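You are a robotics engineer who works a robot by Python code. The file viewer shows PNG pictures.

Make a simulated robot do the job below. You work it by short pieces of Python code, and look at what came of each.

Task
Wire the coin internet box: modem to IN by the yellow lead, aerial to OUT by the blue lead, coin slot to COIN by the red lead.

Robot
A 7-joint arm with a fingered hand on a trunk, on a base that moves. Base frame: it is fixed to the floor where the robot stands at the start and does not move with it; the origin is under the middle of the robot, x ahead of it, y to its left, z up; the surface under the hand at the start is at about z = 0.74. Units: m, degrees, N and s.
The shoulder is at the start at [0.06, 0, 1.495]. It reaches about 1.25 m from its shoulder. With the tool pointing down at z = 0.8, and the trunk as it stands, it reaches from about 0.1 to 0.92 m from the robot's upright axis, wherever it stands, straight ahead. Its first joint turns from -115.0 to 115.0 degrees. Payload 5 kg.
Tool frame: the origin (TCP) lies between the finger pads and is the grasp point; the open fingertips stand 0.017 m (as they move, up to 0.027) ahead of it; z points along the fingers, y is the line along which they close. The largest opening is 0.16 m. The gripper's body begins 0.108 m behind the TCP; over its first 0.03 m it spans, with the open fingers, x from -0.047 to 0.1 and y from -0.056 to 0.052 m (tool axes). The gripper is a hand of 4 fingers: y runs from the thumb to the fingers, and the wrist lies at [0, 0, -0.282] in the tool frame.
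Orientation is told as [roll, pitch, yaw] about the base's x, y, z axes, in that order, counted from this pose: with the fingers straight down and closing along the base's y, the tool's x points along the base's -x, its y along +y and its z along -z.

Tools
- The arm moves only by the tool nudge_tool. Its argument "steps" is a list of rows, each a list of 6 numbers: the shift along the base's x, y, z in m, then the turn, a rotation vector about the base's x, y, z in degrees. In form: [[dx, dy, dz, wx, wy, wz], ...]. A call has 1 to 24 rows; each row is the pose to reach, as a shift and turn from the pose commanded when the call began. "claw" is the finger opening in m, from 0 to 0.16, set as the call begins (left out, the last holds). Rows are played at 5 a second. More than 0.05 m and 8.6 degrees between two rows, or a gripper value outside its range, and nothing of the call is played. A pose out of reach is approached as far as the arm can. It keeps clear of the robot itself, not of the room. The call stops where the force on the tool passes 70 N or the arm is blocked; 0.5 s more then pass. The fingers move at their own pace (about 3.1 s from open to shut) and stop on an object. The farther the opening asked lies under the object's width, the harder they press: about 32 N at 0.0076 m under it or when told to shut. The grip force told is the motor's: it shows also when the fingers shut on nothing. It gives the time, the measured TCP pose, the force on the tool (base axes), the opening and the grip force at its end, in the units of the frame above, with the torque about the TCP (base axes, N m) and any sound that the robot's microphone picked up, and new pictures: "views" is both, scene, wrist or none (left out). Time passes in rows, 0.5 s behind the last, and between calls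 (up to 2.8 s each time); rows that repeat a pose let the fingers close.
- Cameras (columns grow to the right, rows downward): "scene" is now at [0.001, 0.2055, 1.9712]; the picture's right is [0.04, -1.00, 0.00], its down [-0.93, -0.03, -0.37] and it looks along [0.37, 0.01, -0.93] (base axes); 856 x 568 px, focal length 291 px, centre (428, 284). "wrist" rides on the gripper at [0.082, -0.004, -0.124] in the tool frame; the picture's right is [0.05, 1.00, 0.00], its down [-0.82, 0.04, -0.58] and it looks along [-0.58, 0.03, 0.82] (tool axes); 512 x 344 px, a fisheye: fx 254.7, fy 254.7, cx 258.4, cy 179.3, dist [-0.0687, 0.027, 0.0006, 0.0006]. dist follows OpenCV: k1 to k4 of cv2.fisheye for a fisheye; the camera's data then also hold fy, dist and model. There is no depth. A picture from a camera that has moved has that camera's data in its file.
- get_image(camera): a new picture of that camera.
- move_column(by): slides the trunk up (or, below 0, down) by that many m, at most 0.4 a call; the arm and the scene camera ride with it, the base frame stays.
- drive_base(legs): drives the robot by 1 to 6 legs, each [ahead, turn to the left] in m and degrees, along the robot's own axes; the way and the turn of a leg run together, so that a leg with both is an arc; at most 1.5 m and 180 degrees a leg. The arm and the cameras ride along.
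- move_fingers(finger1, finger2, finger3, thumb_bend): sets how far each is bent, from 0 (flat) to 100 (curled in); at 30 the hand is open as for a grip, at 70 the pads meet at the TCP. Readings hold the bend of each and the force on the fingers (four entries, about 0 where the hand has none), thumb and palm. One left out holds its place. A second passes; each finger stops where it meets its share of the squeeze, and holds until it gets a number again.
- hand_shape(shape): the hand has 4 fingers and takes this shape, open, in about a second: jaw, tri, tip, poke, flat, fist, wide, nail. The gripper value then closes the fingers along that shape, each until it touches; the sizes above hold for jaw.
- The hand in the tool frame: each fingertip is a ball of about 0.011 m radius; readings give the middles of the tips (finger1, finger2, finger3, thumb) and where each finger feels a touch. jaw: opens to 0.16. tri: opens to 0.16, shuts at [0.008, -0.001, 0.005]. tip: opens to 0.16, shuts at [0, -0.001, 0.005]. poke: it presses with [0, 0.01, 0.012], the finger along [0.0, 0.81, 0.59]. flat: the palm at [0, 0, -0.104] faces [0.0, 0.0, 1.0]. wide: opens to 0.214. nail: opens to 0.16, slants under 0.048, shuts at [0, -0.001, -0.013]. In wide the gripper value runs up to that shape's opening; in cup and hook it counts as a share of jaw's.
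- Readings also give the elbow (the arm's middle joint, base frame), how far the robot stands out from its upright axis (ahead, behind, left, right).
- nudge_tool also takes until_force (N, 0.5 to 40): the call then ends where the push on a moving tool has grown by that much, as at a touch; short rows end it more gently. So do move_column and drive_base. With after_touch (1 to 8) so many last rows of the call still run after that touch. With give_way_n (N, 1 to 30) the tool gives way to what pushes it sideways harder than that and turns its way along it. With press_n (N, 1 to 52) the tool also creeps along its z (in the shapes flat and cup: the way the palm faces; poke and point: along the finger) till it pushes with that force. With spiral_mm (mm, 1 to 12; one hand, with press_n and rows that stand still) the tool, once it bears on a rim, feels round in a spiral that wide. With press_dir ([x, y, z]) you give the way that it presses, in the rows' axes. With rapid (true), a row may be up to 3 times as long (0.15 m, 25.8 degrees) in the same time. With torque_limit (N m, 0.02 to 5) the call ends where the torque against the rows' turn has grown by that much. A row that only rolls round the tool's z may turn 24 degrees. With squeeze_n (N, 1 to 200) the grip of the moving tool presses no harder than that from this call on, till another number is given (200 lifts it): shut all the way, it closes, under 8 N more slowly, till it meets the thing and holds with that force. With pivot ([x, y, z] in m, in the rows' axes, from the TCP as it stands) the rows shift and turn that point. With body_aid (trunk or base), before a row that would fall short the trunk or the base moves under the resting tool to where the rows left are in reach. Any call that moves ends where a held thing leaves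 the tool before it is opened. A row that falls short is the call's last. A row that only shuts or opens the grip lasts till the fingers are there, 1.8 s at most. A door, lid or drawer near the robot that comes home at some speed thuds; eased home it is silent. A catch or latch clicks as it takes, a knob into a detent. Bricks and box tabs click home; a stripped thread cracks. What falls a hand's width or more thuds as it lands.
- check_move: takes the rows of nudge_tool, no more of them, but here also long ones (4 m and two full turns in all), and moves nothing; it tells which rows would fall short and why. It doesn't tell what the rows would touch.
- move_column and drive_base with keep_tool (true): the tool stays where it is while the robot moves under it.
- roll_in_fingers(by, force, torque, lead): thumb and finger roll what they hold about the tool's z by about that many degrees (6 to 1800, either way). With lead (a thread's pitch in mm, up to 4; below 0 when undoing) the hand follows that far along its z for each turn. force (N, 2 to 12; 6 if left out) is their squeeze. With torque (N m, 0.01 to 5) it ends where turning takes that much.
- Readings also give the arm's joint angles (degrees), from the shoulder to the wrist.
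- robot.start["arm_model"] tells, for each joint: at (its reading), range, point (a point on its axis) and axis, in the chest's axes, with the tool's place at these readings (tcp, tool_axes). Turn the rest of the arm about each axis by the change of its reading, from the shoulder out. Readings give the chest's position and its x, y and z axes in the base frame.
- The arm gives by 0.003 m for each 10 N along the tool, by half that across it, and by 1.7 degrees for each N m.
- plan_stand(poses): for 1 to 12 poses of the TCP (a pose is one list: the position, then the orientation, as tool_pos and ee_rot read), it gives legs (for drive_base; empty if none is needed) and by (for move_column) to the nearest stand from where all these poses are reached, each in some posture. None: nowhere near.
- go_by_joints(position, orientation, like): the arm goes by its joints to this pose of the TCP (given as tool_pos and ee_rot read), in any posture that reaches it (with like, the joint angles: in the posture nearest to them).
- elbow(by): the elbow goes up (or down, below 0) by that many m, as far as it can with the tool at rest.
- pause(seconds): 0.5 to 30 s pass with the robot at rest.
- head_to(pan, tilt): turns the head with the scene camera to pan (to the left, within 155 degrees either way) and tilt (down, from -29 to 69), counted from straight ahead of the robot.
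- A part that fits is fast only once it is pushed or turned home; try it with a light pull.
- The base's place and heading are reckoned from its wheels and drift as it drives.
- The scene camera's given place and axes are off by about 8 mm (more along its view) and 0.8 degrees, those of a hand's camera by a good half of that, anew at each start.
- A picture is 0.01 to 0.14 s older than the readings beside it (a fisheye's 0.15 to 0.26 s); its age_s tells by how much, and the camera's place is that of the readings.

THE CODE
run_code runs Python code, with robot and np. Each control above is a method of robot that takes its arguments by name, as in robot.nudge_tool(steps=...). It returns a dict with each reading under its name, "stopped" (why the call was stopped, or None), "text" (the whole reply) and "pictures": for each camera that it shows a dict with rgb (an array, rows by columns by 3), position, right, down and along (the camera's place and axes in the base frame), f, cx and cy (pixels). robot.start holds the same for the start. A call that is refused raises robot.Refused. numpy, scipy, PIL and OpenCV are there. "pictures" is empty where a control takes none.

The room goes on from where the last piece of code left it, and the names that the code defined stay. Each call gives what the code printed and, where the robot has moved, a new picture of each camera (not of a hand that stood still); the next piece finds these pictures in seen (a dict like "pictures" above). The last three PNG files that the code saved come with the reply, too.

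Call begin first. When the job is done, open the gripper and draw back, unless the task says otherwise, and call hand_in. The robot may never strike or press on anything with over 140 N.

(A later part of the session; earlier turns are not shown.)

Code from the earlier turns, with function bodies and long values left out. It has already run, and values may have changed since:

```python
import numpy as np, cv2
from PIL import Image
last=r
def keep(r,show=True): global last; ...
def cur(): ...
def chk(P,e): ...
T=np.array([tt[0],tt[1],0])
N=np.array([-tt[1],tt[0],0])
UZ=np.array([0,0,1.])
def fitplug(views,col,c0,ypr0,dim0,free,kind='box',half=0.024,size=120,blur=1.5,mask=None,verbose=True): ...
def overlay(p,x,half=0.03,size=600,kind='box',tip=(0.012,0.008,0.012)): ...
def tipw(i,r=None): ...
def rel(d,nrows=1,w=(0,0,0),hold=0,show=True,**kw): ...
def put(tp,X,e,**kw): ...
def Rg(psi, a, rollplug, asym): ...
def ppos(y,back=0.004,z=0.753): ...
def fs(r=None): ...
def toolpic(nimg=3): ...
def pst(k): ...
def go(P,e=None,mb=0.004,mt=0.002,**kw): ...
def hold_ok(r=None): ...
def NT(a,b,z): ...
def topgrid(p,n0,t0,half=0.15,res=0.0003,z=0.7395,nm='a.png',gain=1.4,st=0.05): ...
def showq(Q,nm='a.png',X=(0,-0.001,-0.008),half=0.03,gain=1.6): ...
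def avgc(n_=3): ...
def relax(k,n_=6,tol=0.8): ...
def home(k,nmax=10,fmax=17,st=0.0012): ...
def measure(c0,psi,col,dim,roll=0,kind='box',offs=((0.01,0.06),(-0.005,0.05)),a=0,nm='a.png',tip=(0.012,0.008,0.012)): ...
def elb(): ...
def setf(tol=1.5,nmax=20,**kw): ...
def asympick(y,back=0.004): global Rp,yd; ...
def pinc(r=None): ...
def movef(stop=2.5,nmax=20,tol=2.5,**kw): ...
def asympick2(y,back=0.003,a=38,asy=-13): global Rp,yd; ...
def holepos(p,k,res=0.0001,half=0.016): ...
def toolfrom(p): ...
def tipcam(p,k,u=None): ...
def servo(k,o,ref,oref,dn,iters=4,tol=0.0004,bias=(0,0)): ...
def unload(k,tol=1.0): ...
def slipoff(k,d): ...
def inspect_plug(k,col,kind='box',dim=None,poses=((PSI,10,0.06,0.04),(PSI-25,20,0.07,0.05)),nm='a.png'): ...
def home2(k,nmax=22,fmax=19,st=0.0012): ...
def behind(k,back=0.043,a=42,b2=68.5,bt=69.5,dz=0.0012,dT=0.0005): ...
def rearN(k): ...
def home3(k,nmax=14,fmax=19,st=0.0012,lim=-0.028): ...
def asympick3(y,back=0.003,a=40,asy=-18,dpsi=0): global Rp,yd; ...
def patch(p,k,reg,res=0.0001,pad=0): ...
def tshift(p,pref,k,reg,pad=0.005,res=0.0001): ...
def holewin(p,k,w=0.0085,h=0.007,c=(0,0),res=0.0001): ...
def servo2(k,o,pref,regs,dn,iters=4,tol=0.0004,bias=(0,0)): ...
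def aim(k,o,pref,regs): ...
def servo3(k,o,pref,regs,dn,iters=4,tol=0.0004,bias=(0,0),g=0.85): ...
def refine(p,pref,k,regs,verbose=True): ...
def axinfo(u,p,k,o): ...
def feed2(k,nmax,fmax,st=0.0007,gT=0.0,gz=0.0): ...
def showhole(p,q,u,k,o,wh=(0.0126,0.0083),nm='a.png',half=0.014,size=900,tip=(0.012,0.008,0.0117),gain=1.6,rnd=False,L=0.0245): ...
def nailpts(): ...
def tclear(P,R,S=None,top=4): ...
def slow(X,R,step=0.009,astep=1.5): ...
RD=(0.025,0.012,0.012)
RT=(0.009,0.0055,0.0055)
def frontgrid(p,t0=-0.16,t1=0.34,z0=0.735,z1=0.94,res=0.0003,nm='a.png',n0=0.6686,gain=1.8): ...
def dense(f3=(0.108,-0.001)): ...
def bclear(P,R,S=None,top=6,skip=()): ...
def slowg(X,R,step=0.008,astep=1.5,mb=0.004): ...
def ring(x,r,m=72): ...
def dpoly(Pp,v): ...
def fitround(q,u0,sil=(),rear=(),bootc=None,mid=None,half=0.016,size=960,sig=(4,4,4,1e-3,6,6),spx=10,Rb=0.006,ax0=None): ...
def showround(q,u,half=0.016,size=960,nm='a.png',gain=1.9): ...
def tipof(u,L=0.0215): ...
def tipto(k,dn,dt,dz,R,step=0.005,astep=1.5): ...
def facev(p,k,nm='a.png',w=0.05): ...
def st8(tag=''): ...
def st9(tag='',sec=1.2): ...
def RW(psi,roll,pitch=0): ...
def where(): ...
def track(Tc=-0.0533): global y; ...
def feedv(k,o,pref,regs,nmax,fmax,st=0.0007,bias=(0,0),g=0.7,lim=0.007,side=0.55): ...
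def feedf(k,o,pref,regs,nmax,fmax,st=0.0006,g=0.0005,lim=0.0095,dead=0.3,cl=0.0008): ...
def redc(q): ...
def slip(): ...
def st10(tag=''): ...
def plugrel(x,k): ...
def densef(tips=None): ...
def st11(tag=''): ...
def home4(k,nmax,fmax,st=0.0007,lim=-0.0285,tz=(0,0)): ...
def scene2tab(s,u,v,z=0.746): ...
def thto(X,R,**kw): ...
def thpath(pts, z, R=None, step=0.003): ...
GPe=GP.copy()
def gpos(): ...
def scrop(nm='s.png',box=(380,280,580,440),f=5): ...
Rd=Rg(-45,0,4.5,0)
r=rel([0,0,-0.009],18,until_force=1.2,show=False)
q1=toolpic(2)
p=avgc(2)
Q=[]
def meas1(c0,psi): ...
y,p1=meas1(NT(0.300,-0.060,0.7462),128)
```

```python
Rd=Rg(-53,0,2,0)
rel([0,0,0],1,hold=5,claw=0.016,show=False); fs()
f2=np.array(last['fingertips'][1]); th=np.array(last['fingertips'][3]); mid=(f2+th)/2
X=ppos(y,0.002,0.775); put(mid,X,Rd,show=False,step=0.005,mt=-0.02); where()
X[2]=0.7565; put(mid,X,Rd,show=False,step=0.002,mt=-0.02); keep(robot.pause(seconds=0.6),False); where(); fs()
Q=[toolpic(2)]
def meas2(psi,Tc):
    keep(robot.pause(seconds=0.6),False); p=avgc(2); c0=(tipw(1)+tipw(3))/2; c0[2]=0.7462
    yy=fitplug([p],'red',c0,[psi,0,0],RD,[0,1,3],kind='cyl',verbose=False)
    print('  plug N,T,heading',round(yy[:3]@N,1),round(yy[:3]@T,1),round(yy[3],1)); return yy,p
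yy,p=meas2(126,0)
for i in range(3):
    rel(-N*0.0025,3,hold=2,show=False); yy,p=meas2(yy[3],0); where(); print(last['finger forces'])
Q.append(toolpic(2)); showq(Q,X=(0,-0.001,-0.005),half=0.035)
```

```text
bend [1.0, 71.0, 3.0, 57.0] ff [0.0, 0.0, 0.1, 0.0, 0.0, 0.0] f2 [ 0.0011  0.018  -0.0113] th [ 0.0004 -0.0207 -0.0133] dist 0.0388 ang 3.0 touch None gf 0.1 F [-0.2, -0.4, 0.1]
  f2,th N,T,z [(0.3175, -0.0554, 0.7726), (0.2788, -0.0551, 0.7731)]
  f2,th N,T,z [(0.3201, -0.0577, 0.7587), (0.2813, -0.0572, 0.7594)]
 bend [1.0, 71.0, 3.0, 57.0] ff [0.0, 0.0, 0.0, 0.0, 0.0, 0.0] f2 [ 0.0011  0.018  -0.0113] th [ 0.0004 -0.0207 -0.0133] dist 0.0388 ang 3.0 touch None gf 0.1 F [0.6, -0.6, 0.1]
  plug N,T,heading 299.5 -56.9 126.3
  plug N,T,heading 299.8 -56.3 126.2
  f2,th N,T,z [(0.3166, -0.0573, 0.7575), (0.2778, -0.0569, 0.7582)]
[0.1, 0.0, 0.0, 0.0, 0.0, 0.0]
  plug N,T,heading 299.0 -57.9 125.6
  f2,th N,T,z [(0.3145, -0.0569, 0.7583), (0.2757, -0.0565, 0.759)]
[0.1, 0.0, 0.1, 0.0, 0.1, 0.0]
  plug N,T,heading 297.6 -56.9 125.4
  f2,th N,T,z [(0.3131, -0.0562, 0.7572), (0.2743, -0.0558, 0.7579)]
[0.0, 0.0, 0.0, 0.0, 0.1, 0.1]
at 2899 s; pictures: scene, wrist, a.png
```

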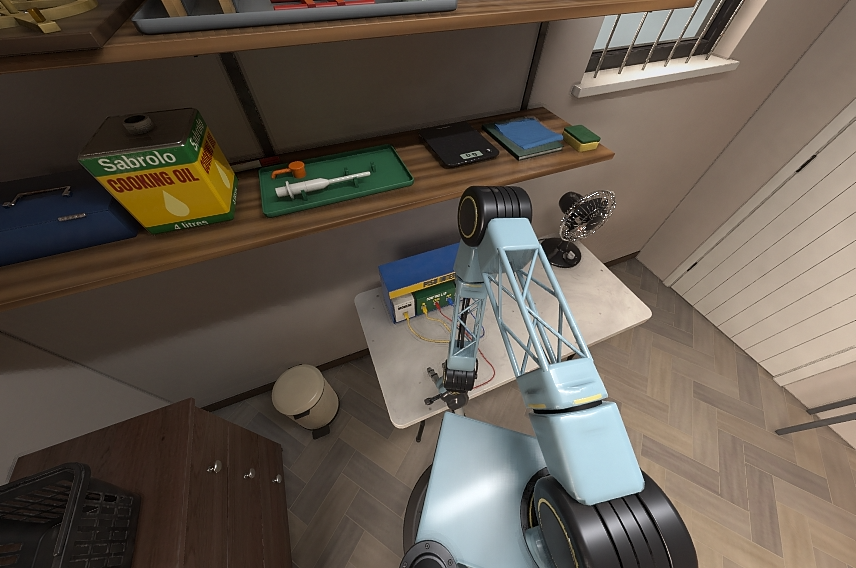

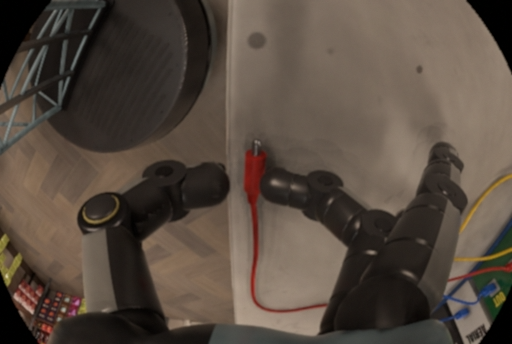

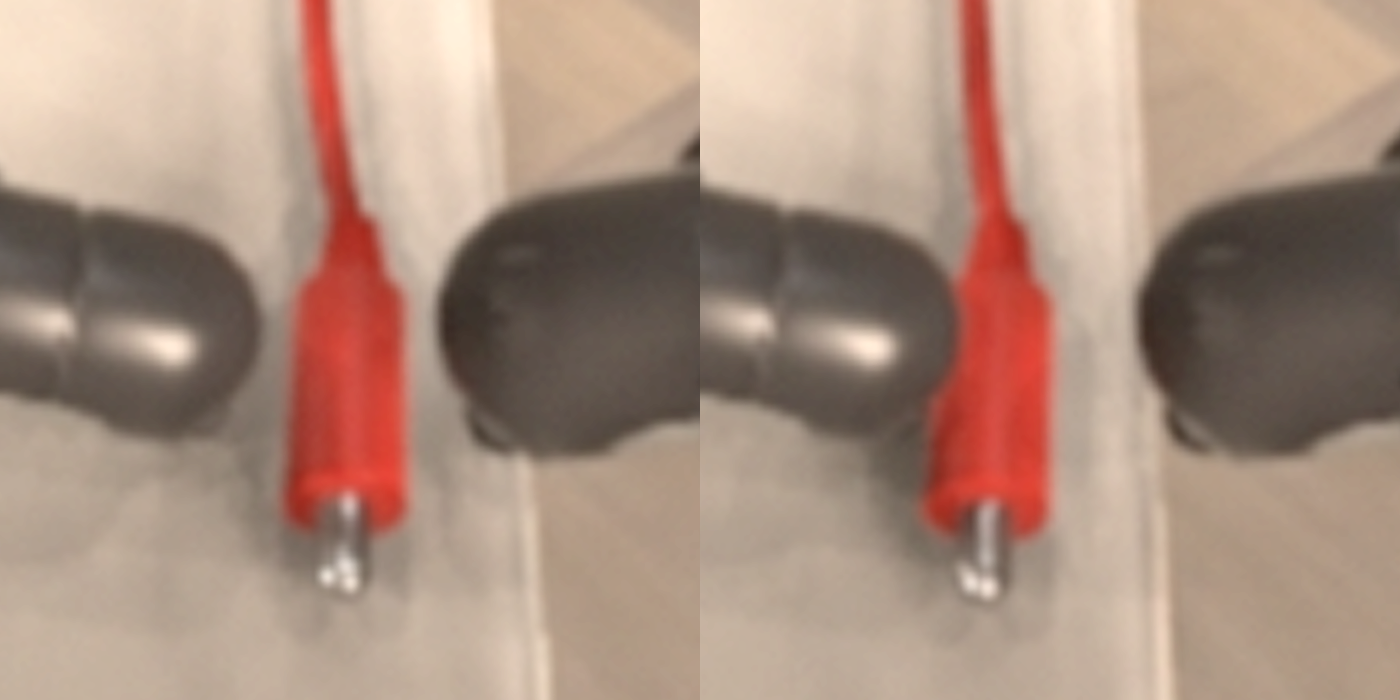

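```python
rel(-UZ*0.002,2,hold=2,show=False); where()
for i in range(4):
    rel(-N*0.0022,3,hold=2,show=False); yy,p=meas2(yy[3],0); where(); print(last['finger forces'])
    if yy[:3]@N<290.5: break
Q=[toolpic(2)]
rel(N*0.004,3,hold=2,show=False); yy,p=meas2(yy[3],0); where()
Q.append(toolpic(2)); showq(Q,X=(0,-0.001,-0.005),half=0.035)
```

```text
f2,th N,T,z [(0.3114, -0.0567, 0.7562), (0.2726, -0.0562, 0.7569)]
  plug N,T,heading 295.3 -56.5 127.2
  f2,th N,T,z [(0.3104, -0.0562, 0.7554), (0.2716, -0.0557, 0.7561)]
[0.1, 0.1, 0.0, 0.0, 0.0, 0.1]
  plug N,T,heading 293.0 -56.7 128.0
  f2,th N,T,z [(0.3079, -0.0574, 0.7559), (0.2692, -0.057, 0.7566)]
[0.0, 0.1, 0.0, 0.0, 0.1, 0.0]
  plug N,T,heading 290.2 -56.8 128.6
  f2,th N,T,z [(0.3055, -0.0574, 0.7567), (0.2667, -0.0569, 0.7574)]
[0.1, 0.1, 0.1, 0.1, 0.0, 0.0]
  plug N,T,heading 292.9 -55.6 128.5
  f2,th N,T,z [(0.3104, -0.0557, 0.7556), (0.2716, -0.0552, 0.7563)]
at 2907 s; pictures: scene, wrist, a.png
```

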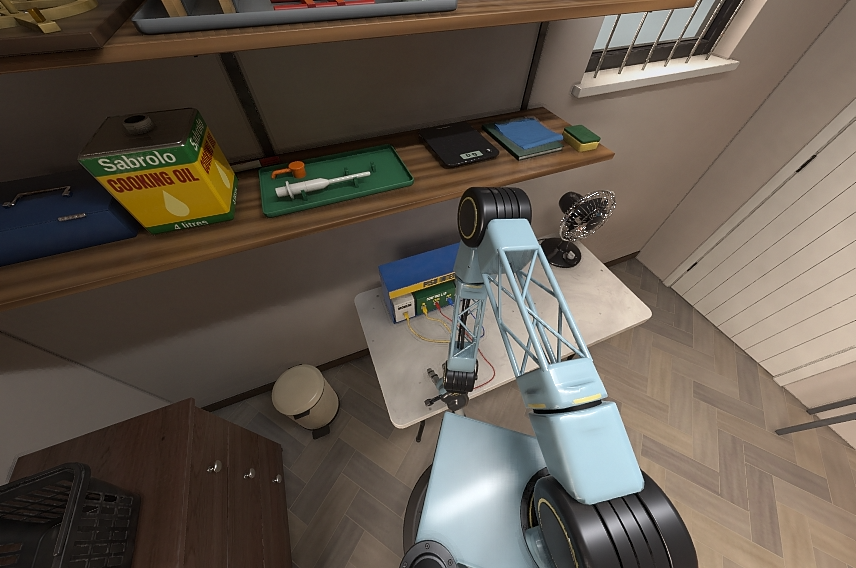

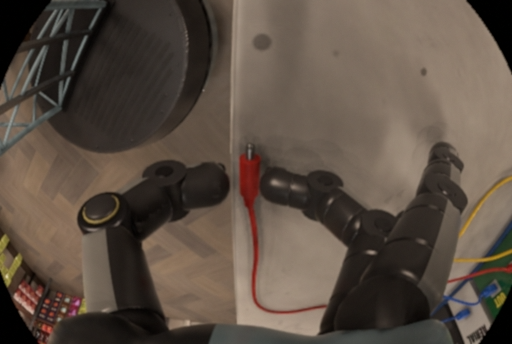

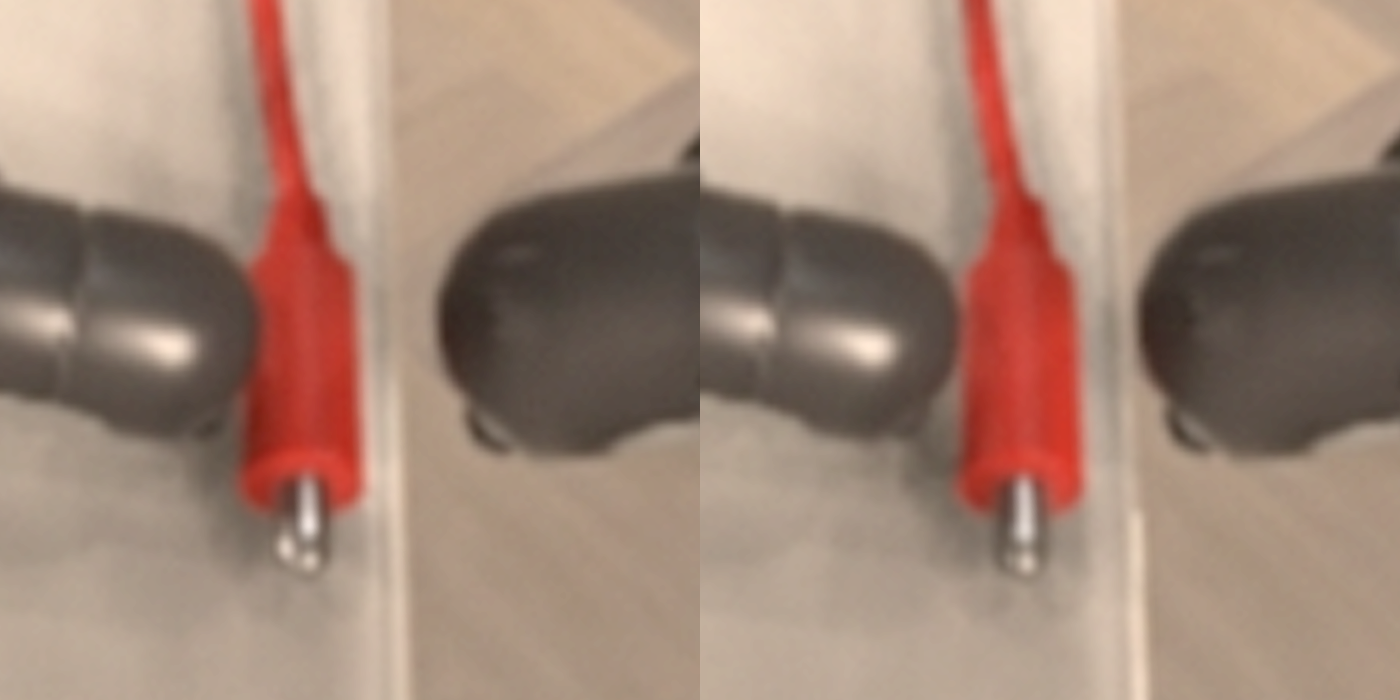

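```python
y=yy.copy(); GP=GPe.copy()
rel([0,0,0],1,hold=5,claw=0.024,show=False)
rel(UZ*0.02,6,show=False); rel(UZ*0.07,5,show=False)
y,p1=meas1(y[:3]/1000,128)
go(NT(0.42,0.20,0.87),Rg(-20,0,0,0),show=False); elb()
go(NT(0.45,0.22,0.87),Rg(45,20,0,0),show=False); elb()
keep(robot.hand_shape(shape='tip'),False); keep(robot.pause(seconds=3),False)
rel([0,0,0],1,hold=14,claw=0.045,squeeze_n=13,show=False); fs()
setf(finger1=0,finger2=76,thumb_bend=50,nmax=4)
setf(finger3=100)
Re=Rg(y[3],42,-16,-14)
chk(NT(0.29,-0.03,0.83),Re)
```

```text
plug N,T,heading 291.9 -55.6 128.4
elbow N,T,z 0.317 0.157 1.596 joints [-8.9, 54.4, 1.6, 116.7, -6.2, 9.2, -54.0]
elbow N,T,z 0.284 0.213 1.591 joints [-0.4, 55.3, 3.6, 121.7, -41.6, -16.2, -90.9]
 bend [2.0, 59.0, 1.0, 59.0] ff [0.0, 0.0, 0.0, 0.1, 0.0, 0.0] f2 [-0.0002  0.0331  0.0058] th [ 0.0006 -0.0348  0.0035] dist 0.0679 ang 1.9 touch None gf 0.1 F [-0.2, 0.6, 0.5]
setf 2 calls
 bend [0.0, 76.0, 1.0, 50.0] ff [0.1, 0.0, 0.0, 0.0, 0.0, 0.0] f2 [-0.0005 -0.0015 -0.0035] th [ 0.0002 -0.0521  0.0041] dist 0.0512 ang -8.5 touch None gf 0.0 F [-1.0, -0.2, 0.5]
setf 10 calls
 bend [0.0, 76.0, 99.0, 50.0] ff [0.0, 0.1, 0.0, 0.1, 0.1, 0.0] f2 [-0.0005 -0.0015 -0.0035] th [ 0.0002 -0.0521  0.0041] dist 0.0512 ang -8.5 touch None gf 0.0 F [0.2, -0.9, 0.2]
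every row is in reach
fingertips at the last pose, as now bent (base frame): [[0.131, 0.121, 0.765], [0.213, 0.2, 0.833], [0.217, 0.187, 0.893], [0.252, 0.226, 0.85]]
at 2942 s; pictures: scene, wrist
```

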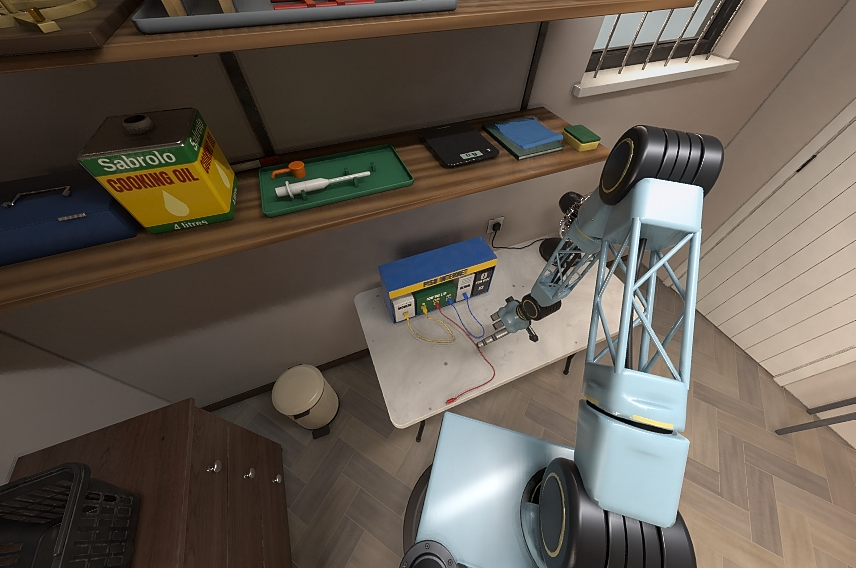

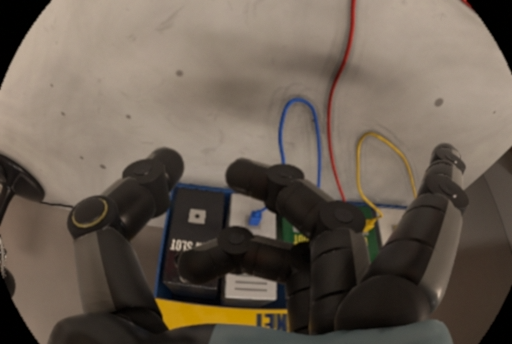

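```python
def f2to(X,R,**kw):
    kw.setdefault('mt',-0.08); kw.setdefault('show',False)
    return put(np.array(last['fingertips'][1]),X,R,**kw)
go(NT(0.36,0.08,0.87),Rg(90,35,-8,-14),show=False,mt=0.0); elb()
f2to(NT(0.272,-0.03,0.83),Re); elb()
V=[]
for X_ in (NT(0.272,-0.085,0.80),NT(0.270,-0.075,0.775)):
    f2to(X_,Re,step=0.01); keep(robot.pause(seconds=0.7),False); V.append(avgc(2)); where()
elb(); print([tipw(i)@N for i in range(4)],[tipw(i)[2] for i in range(4)])
y2=fitplug(V,'red',y[:3]/1000,[y[3],0,0],RD,[0,1,3],kind='cyl'); print(y2[:3]@N,y2[:3]@T,'before',y[:3]@N,y[:3]@T)
Image.fromarray(np.hstack([overlay(p,y2,size=600,kind='cyl',tip=RT) for p in V])).save('a.png')
```

```text
elbow N,T,z 0.354 0.166 1.512 joints [-11.3, 65.2, -9.6, 140.3, -43.0, -64.5, -135.8]
elbow N,T,z 0.391 0.156 1.404 joints [-14.4, 78.1, -14.1, 135.0, -71.1, -71.8, -157.6]
  f2,th N,T,z [(0.2727, -0.0846, 0.8015), (0.3208, -0.0816, 0.8186)]
  f2,th N,T,z [(0.2696, -0.0757, 0.7762), (0.3177, -0.0724, 0.7933)]
elbow N,T,z 0.4 0.142 1.336 joints [-16.0, 85.8, -9.1, 131.5, -64.1, -72.2, -161.4]
[np.float64(0.1580712298712759), np.float64(0.26960283499093496), np.float64(0.2649120532768131), np.float64(0.31771424577130364)] [np.float64(0.7078314001725506), np.float64(0.7761711306084671), np.float64(0.836419278664263), np.float64(0.7932806777425407)]
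fit c [197.5594 225.5697 746.2   ] ypr [128.1421   0.       0.    ] dim [25. 12. 12.] rms 0.1331267545368134
294.20318706463337 -57.93019928844021 before 291.85004228831707 -55.61121908468398
at 2950 s; pictures: scene, wrist, a.png
```

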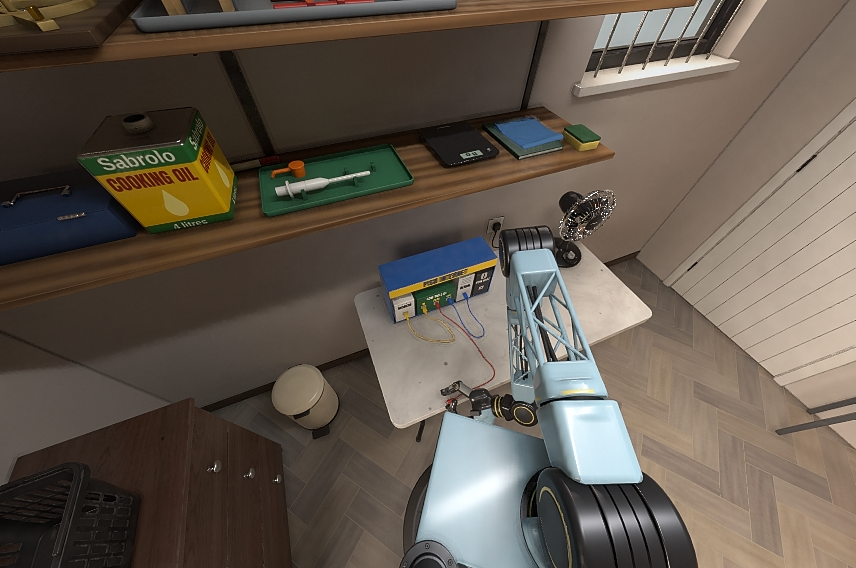

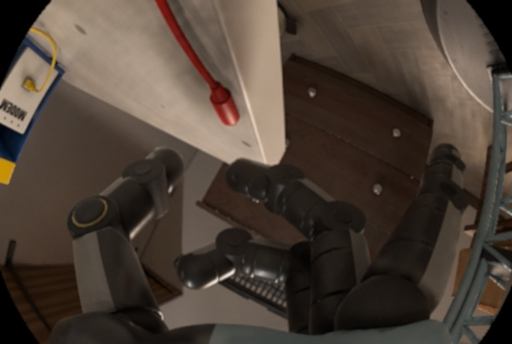

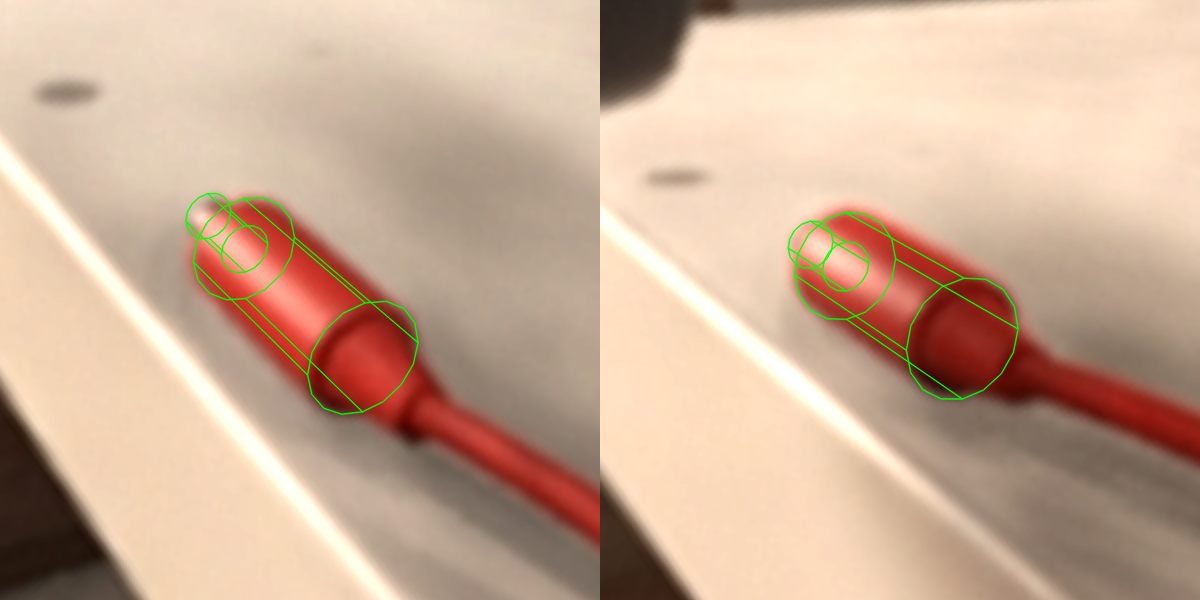

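```python
y=(y+y2)/2; Tc=y[:3]@T/1000; print(y[:3]@N,Tc,y[3])
Re=Rg(128.3,42,-16,-14)
f2to(NT(0.2695,Tc+0.006,0.765),Re,step=0.005); where()
f2to(NT(0.2695,Tc+0.006,0.750),Re,step=0.002,until_force=1.5); keep(robot.pause(seconds=0.6),False); where(); fs()
def f2fine(Xt,nmax=3,tol=0.0006):
    for i in range(nmax):
        d=Xt-tipw(1)
        if np.linalg.norm(d)<tol: break
        r=rel(d*0.9,max(2,int(np.linalg.norm(d)/0.001)),hold=3,until_force=1.2,show=False); keep(robot.pause(seconds=0.5),False); where(); print(last['finger forces'],r['stopped'])
        if r['stopped'] or max(last['finger forces'])>0.4: break
f2fine(NT(0.2698,Tc+0.0062,0.7445)); fs(); elb()
p=avgc(2); showq([toolpic(2)],X=(0,-0.02,0.004),half=0.035)
```

```text
293.0266146764752 -0.05677070918656209 128.2563706415196
  f2,th N,T,z [(0.2692, -0.0494, 0.7649), (0.3173, -0.046, 0.782)]
  f2,th N,T,z [(0.2709, -0.0522, 0.7481), (0.319, -0.0489, 0.7651)]
 bend [0.0, 76.0, 100.0, 50.0] ff [0.0, 0.0, 0.0, 0.0, 0.0, 0.0] f2 [-0.0005 -0.0015 -0.0035] th [ 0.0002 -0.0521  0.0041] dist 0.0512 ang -8.5 touch None gf 0.1 F [0.4, -0.4, 0.0]
  f2,th N,T,z [(0.2693, -0.0503, 0.7461), (0.3175, -0.047, 0.7631)]
[0.1, 0.0, 0.0, 0.0, 0.0, 0.0] None
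  f2,th N,T,z [(0.2692, -0.0512, 0.7442), (0.3174, -0.0479, 0.7612)]
[0.1, 0.0, 0.1, 0.1, 0.0, 0.0] None
  f2,th N,T,z [(0.2698, -0.0505, 0.744), (0.3179, -0.0472, 0.761)]
[0.1, 0.0, 0.1, 0.1, 0.0, 0.0] None
 bend [0.0, 76.0, 100.0, 50.0] ff [0.1, 0.0, 0.1, 0.1, 0.0, 0.0] f2 [-0.0005 -0.0015 -0.0035] th [ 0.0002 -0.0521  0.0041] dist 0.0512 ang -8.5 touch None gf 0.1 F [-0.4, -0.4, 0.8]
elbow N,T,z 0.389 0.157 1.308 joints [-14.5, 88.6, -10.7, 126.9, -66.1, -71.7, -159.7]
at 2960 s; pictures: scene, wrist, a.png
```

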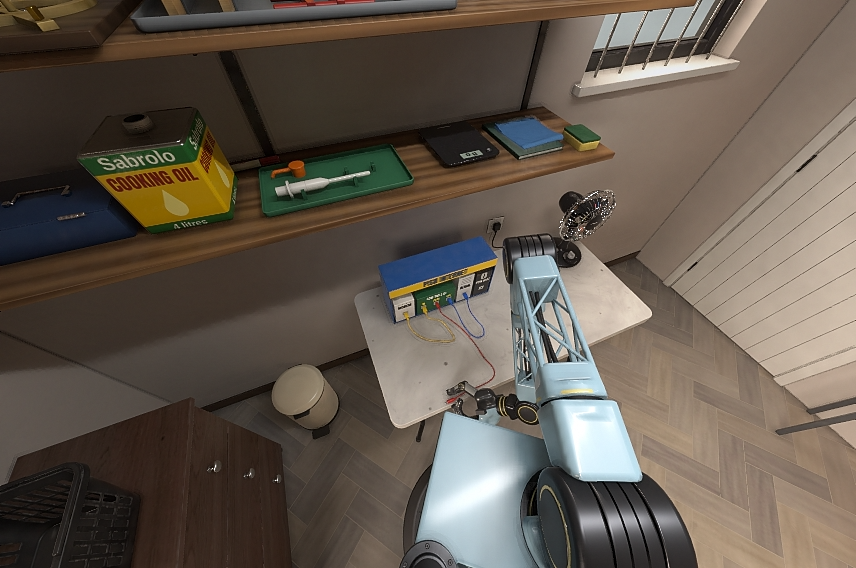

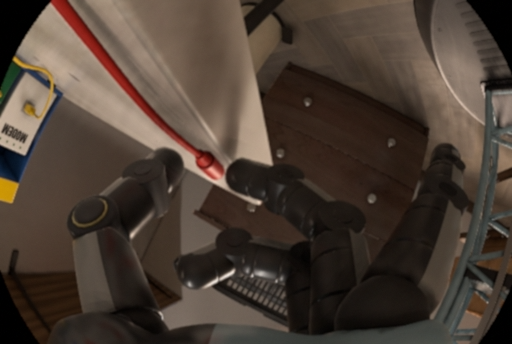

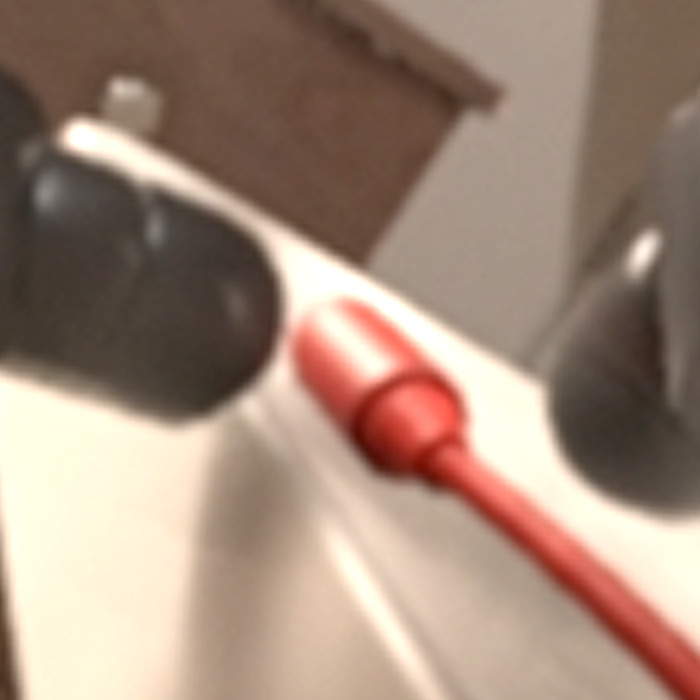

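```python
f2fine(NT(0.2712,-0.0513,0.7437))
setf(thumb_bend=54,nmax=2); where()
p=track(Tc); q1=toolpic(2)
showq([q1],X=(0,-0.02,0.004),half=0.035)
Image.fromarray(overlay(p,y,size=600,kind='cyl',tip=RT)).save('b.png')
```

```text
f2,th N,T,z [(0.2714, -0.0512, 0.7445), (0.3196, -0.048, 0.7615)]
[0.0, 0.0, 0.0, 0.0, 0.0, 0.0] None
  f2,th N,T,z [(0.2714, -0.0512, 0.7445), (0.3196, -0.048, 0.7615)]
[0.0, 0.1, 0.0, 0.0, 0.0, 0.1] None
  f2,th N,T,z [(0.271, -0.0517, 0.7415), (0.3191, -0.0484, 0.7585)]
[0.0, 0.0, 0.1, 0.0, 0.0, 0.0] None
setf 1 calls
 bend [0.0, 76.0, 100.0, 54.0] ff [0.0, 0.0, 0.0, 0.0, 0.0, 0.1] f2 [-0.0005 -0.0015 -0.0035] th [ 0.0001 -0.0451  0.0044] dist 0.0443 ang -10.3 touch None gf 0.1 F [0.0, 0.4, 0.0]
  f2,th N,T,z [(0.2711, -0.0516, 0.7414), (0.3131, -0.0497, 0.7552)]
  plug N,T,z,heading 296.3 -56.8 746.3 132.7 pinch pt N 296.8 ff [0.1, 0.0, 0.0, 0.0, 0.0, 0.1]
  f2,th N,T,z [(0.2711, -0.0516, 0.7414), (0.3131, -0.0497, 0.7552)]
at 2966 s; pictures: scene, wrist, a.png, b.png
```

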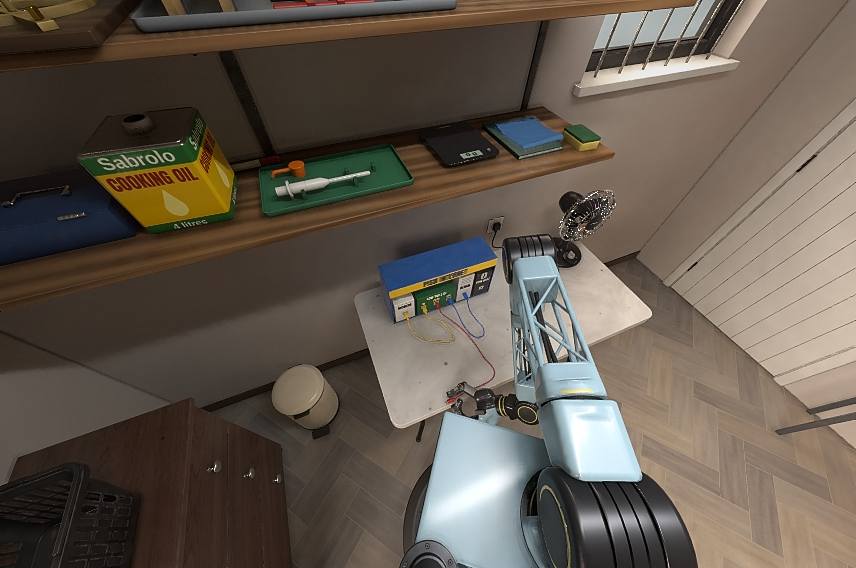

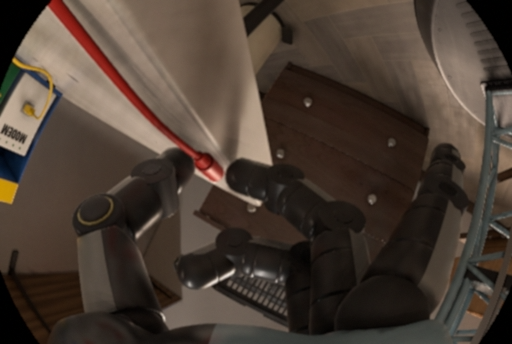

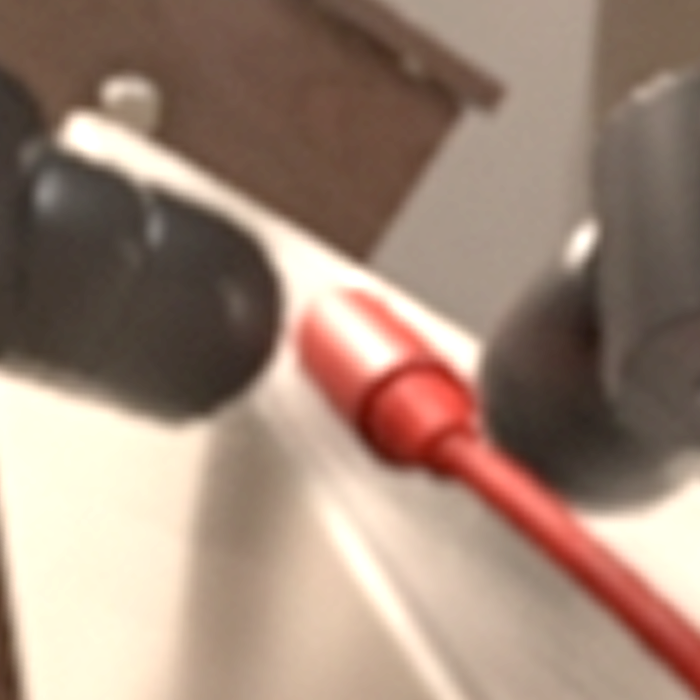

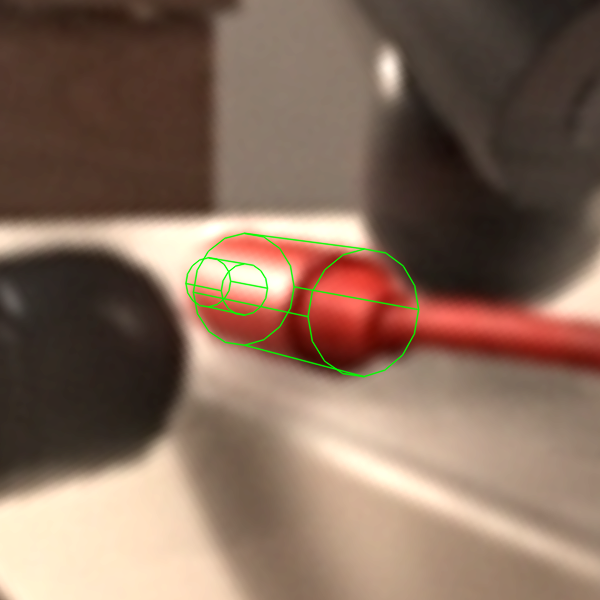

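```python
for i in range(3):
    r=robot.move_fingers(thumb_bend=72) if i==0 else robot.pause(seconds=1)
    keep(r,False); fs(); where()
showq([toolpic(2)],X=(0,-0.02,0.004),half=0.035)
```

```text
bend [0.0, 76.0, 100.0, 63.0] ff [0.1, 1.5, 0.2, 0.0, 6.8, 0.0] f2 [-0.0003 -0.0009 -0.0017] th [ 0.0001 -0.0329  0.0063] dist 0.033 ang -14.0 touch [None, [0.0, -0.0096, 0.0007], None, [0.0056, -0.0324, 0.0164]] gf 4.5 F [1.9, -0.9, 5.5]
  f2,th N,T,z [(0.2712, -0.0531, 0.7426), (0.303, -0.0531, 0.7515)]
 bend [0.0, 76.0, 100.0, 63.0] ff [0.0, 2.4, 0.0, 0.0, 7.4, 0.0] f2 [-0.0004 -0.0019 -0.0034] th [ 0.0001 -0.0329  0.0063] dist 0.0325 ang -17.4 touch [None, [-0.001, -0.0104, 0.002], None, [0.0051, -0.0311, 0.0137]] gf 4.3 F [2.4, -0.3, 5.1]
  f2,th N,T,z [(0.271, -0.0519, 0.744), (0.3026, -0.053, 0.7515)]
 bend [0.0, 76.0, 100.0, 63.0] ff [0.0, 2.1, 0.0, 0.1, 7.3, 0.0] f2 [ 0.0004 -0.0017 -0.0034] th [ 0.0001 -0.0329  0.0063] dist 0.0327 ang -17.3 touch [None, [0.0012, -0.0101, 0.0011], None, [0.0063, -0.0318, 0.0145]] gf 4.7 F [1.9, -0.6, 4.9]
  f2,th N,T,z [(0.2708, -0.0513, 0.7435), (0.3025, -0.0532, 0.7516)]
at 2970 s; pictures: scene, wrist, a.png
```

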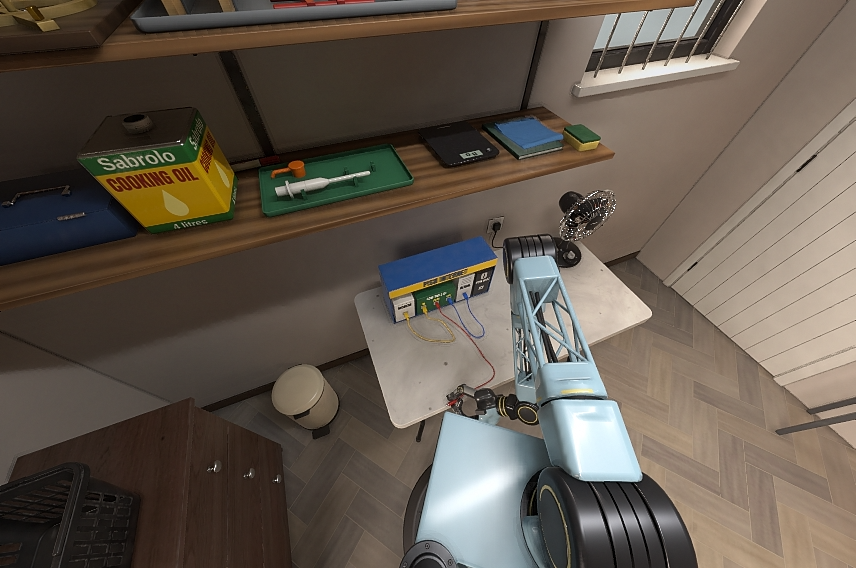

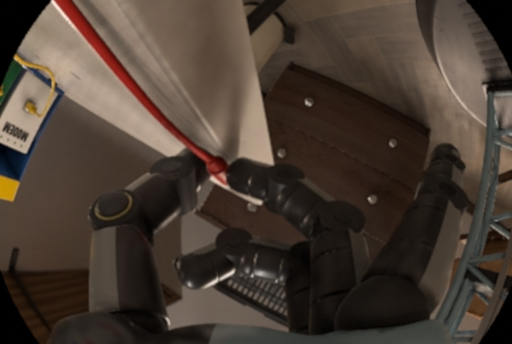

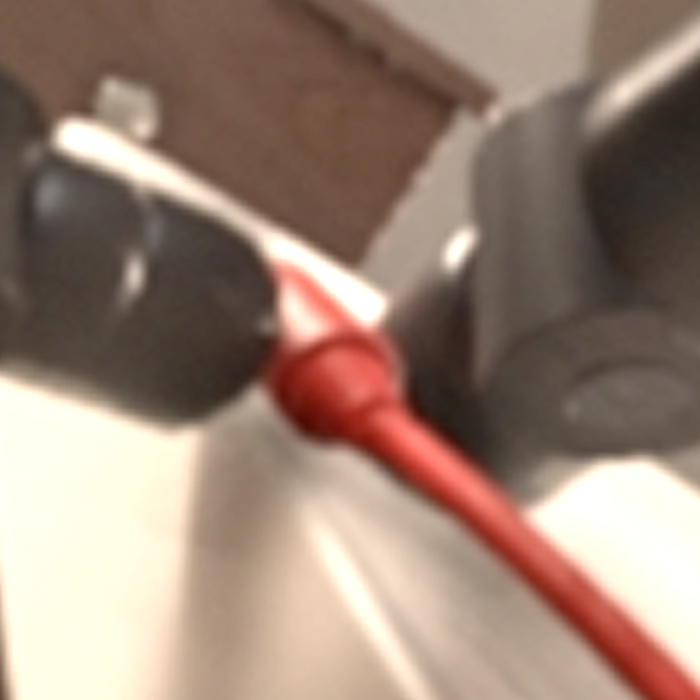

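```python
Q=[]
for i in range(5):
    r=rel([0,0,0.0011],1,hold=3,show=False); keep(robot.pause(seconds=0.6),False); fs(); where()
    if i in (1,4): Q.append(toolpic(2))
    if not hold_ok(): Q.append(toolpic(2)); break
showq(Q,X=(0,-0.02,0.004),half=0.035)
```

```text
bend [0.0, 76.0, 100.0, 63.0] ff [0.1, 3.6, 0.1, 0.0, 6.3, 0.0] f2 [ 0.001  -0.0022 -0.0021] th [ 0.0001 -0.0317  0.0072] dist 0.0309 ang -17.5 touch [None, [0.0, -0.0098, 0.0013], None, [0.0039, -0.027, 0.0115]] gf 5.3 F [1.2, 0.1, 3.5]
  f2,th N,T,z [(0.2716, -0.0493, 0.7433), (0.3015, -0.0515, 0.7511)]
 bend [0.0, 76.0, 100.0, 63.0] ff [0.0, 3.7, 0.1, 0.0, 5.2, 0.1] f2 [ 0.001  -0.0022 -0.0021] th [ 0.0001 -0.0317  0.0072] dist 0.0309 ang -17.5 touch [None, [-0.0003, -0.01, 0.0008], None, [0.003, -0.0248, 0.01]] gf 4.5 F [-0.1, 0.0, 0.8]
  f2,th N,T,z [(0.2716, -0.0493, 0.7435), (0.3015, -0.0515, 0.7512)]
 bend [0.0, 76.0, 100.0, 63.0] ff [0.1, 4.1, 0.1, 0.1, 4.1, 0.1] f2 [-0.0006 -0.0008 -0.002 ] th [-0.0002 -0.0306  0.007 ] dist 0.0311 ang -16.8 touch [None, [0.0005, -0.0093, 0.0012], None, [0.0009, -0.0212, 0.0045]] gf 4.1 F [0.1, 0.9, -0.3]
  f2,th N,T,z [(0.2706, -0.0519, 0.7456), (0.3009, -0.0528, 0.7528)]
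 bend [0.0, 76.0, 100.0, 63.0] ff [0.0, 4.2, 0.0, 0.0, 4.1, 0.0] f2 [-0.0006 -0.0008 -0.002 ] th [-0.0002 -0.0306  0.007 ] dist 0.0311 ang -16.8 touch [None, [-0.0004, -0.0089, 0.0012], None, [0.0007, -0.0197, 0.0043]] gf 4.2 F [0.0, -0.5, 0.0]
  f2,th N,T,z [(0.27, -0.0526, 0.7452), (0.3003, -0.0535, 0.7524)]
 bend [0.0, 76.0, 100.0, 63.0] ff [0.0, 4.1, 0.1, 0.1, 4.1, 0.0] f2 [-0.0006 -0.0008 -0.002 ] th [-0.0002 -0.0306  0.007 ] dist 0.0311 ang -16.8 touch [None, [0.0002, -0.0089, 0.001], None, [0.0012, -0.0213, 0.0039]] gf 4.5 F [-0.2, 0.2, 0.6]
  f2,th N,T,z [(0.2702, -0.0515, 0.7473), (0.3005, -0.0524, 0.7545)]
at 2977 s; pictures: scene, wrist, a.png
```

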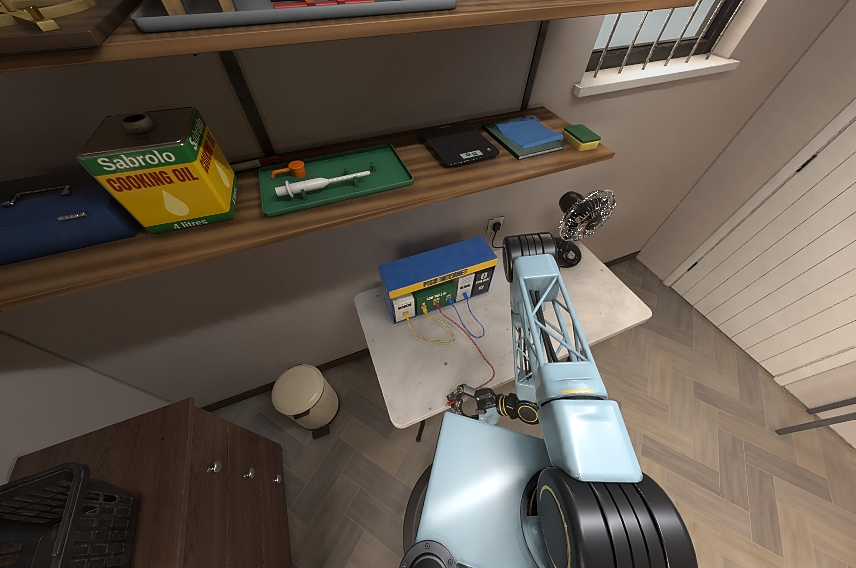

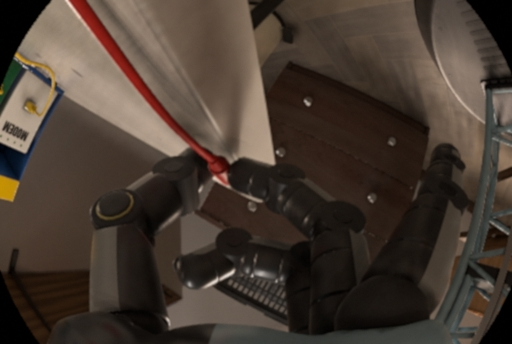

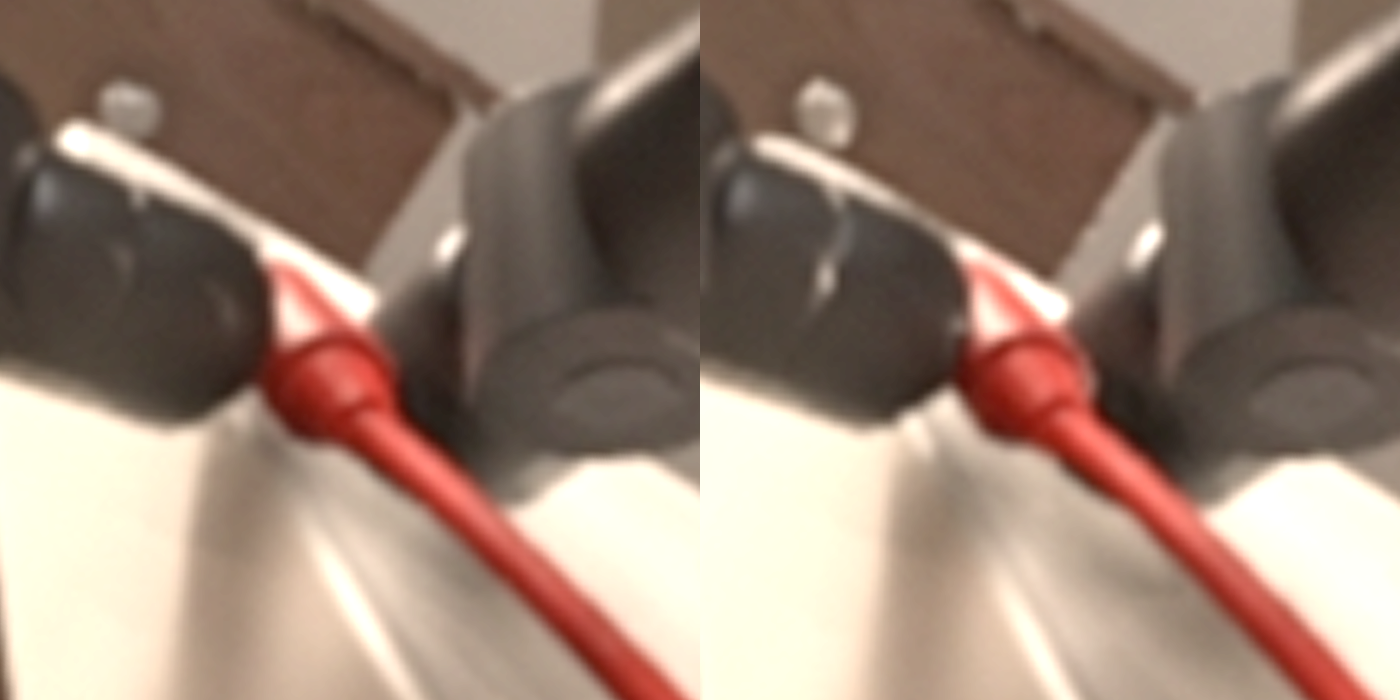

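```python
gpos()
slowg(NT(0.290,-0.055,0.775),Rg(128.3,42,-16,-14),step=0.002)
slowg(NT(0.30,-0.04,0.80),Rg(122,42,5,-14),step=0.004); print([round(tipw(i)[2],3) for i in range(4)],[round(tipw(i)@N,3) for i in range(4)])
slowg(NT(0.33,0.02,0.80),Rg(105,42,22,-14),step=0.005); print([round(tipw(i)[2],3) for i in range(4)],[round(tipw(i)@N,3) for i in range(4)])
print(bclear(*cur(),densef(),top=3))
scrop(box=(380,290,580,450)); showq([toolpic(2)],X=(0,-0.015,0.004),half=0.03)
```

```text
pinch N,T,z 0.2837 -0.0577 0.7465
 bend [0.0, 76.0, 100.0, 63.0] ff [0.0, 4.0, 0.1, 0.1, 4.2, 0.0] f2 [-0.0006 -0.0008 -0.002 ] th [-0.0002 -0.0306  0.007 ] dist 0.0311 ang -16.8 touch [None, [0.0009, -0.0093, 0.0012], None, [0.0011, -0.0211, 0.0035]] gf 3.9 F [-0.2, -0.3, 0.6]
elbow N,T,z 0.396 0.15 1.347 joints [-14.9, 84.5, -11.3, 129.8, -67.9, -71.6, -158.4]
 bend [0.0, 76.0, 100.0, 63.0] ff [0.1, 4.2, 0.0, 0.1, 4.2, 0.1] f2 [-0.0006 -0.0008 -0.002 ] th [-0.0002 -0.0306  0.007 ] dist 0.0311 ang -16.8 touch [None, [0.0003, -0.0091, 0.0005], None, [0.001, -0.0202, 0.0033]] gf 4.1 F [0.0, 0.2, -0.4]
elbow N,T,z 0.396 0.118 1.439 joints [-18.7, 74.5, -12.5, 131.4, -73.9, -58.0, -128.7]
[np.float64(0.783), np.float64(0.805), np.float64(0.864), np.float64(0.801)] [np.float64(0.156), np.float64(0.285), np.float64(0.301), np.float64(0.316)]
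 bend [0.0, 76.0, 100.0, 63.0] ff [0.0, 4.1, 0.1, 0.1, 4.0, 0.0] f2 [-0.0006 -0.0008 -0.002 ] th [-0.0002 -0.0306  0.007 ] dist 0.0311 ang -16.8 touch [None, [-0.0001, -0.0084, 0.0014], None, [0.0015, -0.021, 0.0042]] gf 4.0 F [0.3, -0.7, -0.8]
elbow N,T,z 0.382 0.138 1.464 joints [-16.2, 71.1, -14.1, 125.7, -84.0, -53.4, -94.8]
[np.float64(0.824), np.float64(0.808), np.float64(0.86), np.float64(0.795)] [np.float64(0.196), np.float64(0.32), np.float64(0.346), np.float64(0.346)]
[(42.5, 'table', 'th'), (257.5, 'bOUT', 'thk'), (258.3, 'bCOIN', 'thumb p')]
at 2987 s; pictures: scene, wrist, s.png, a.png
```

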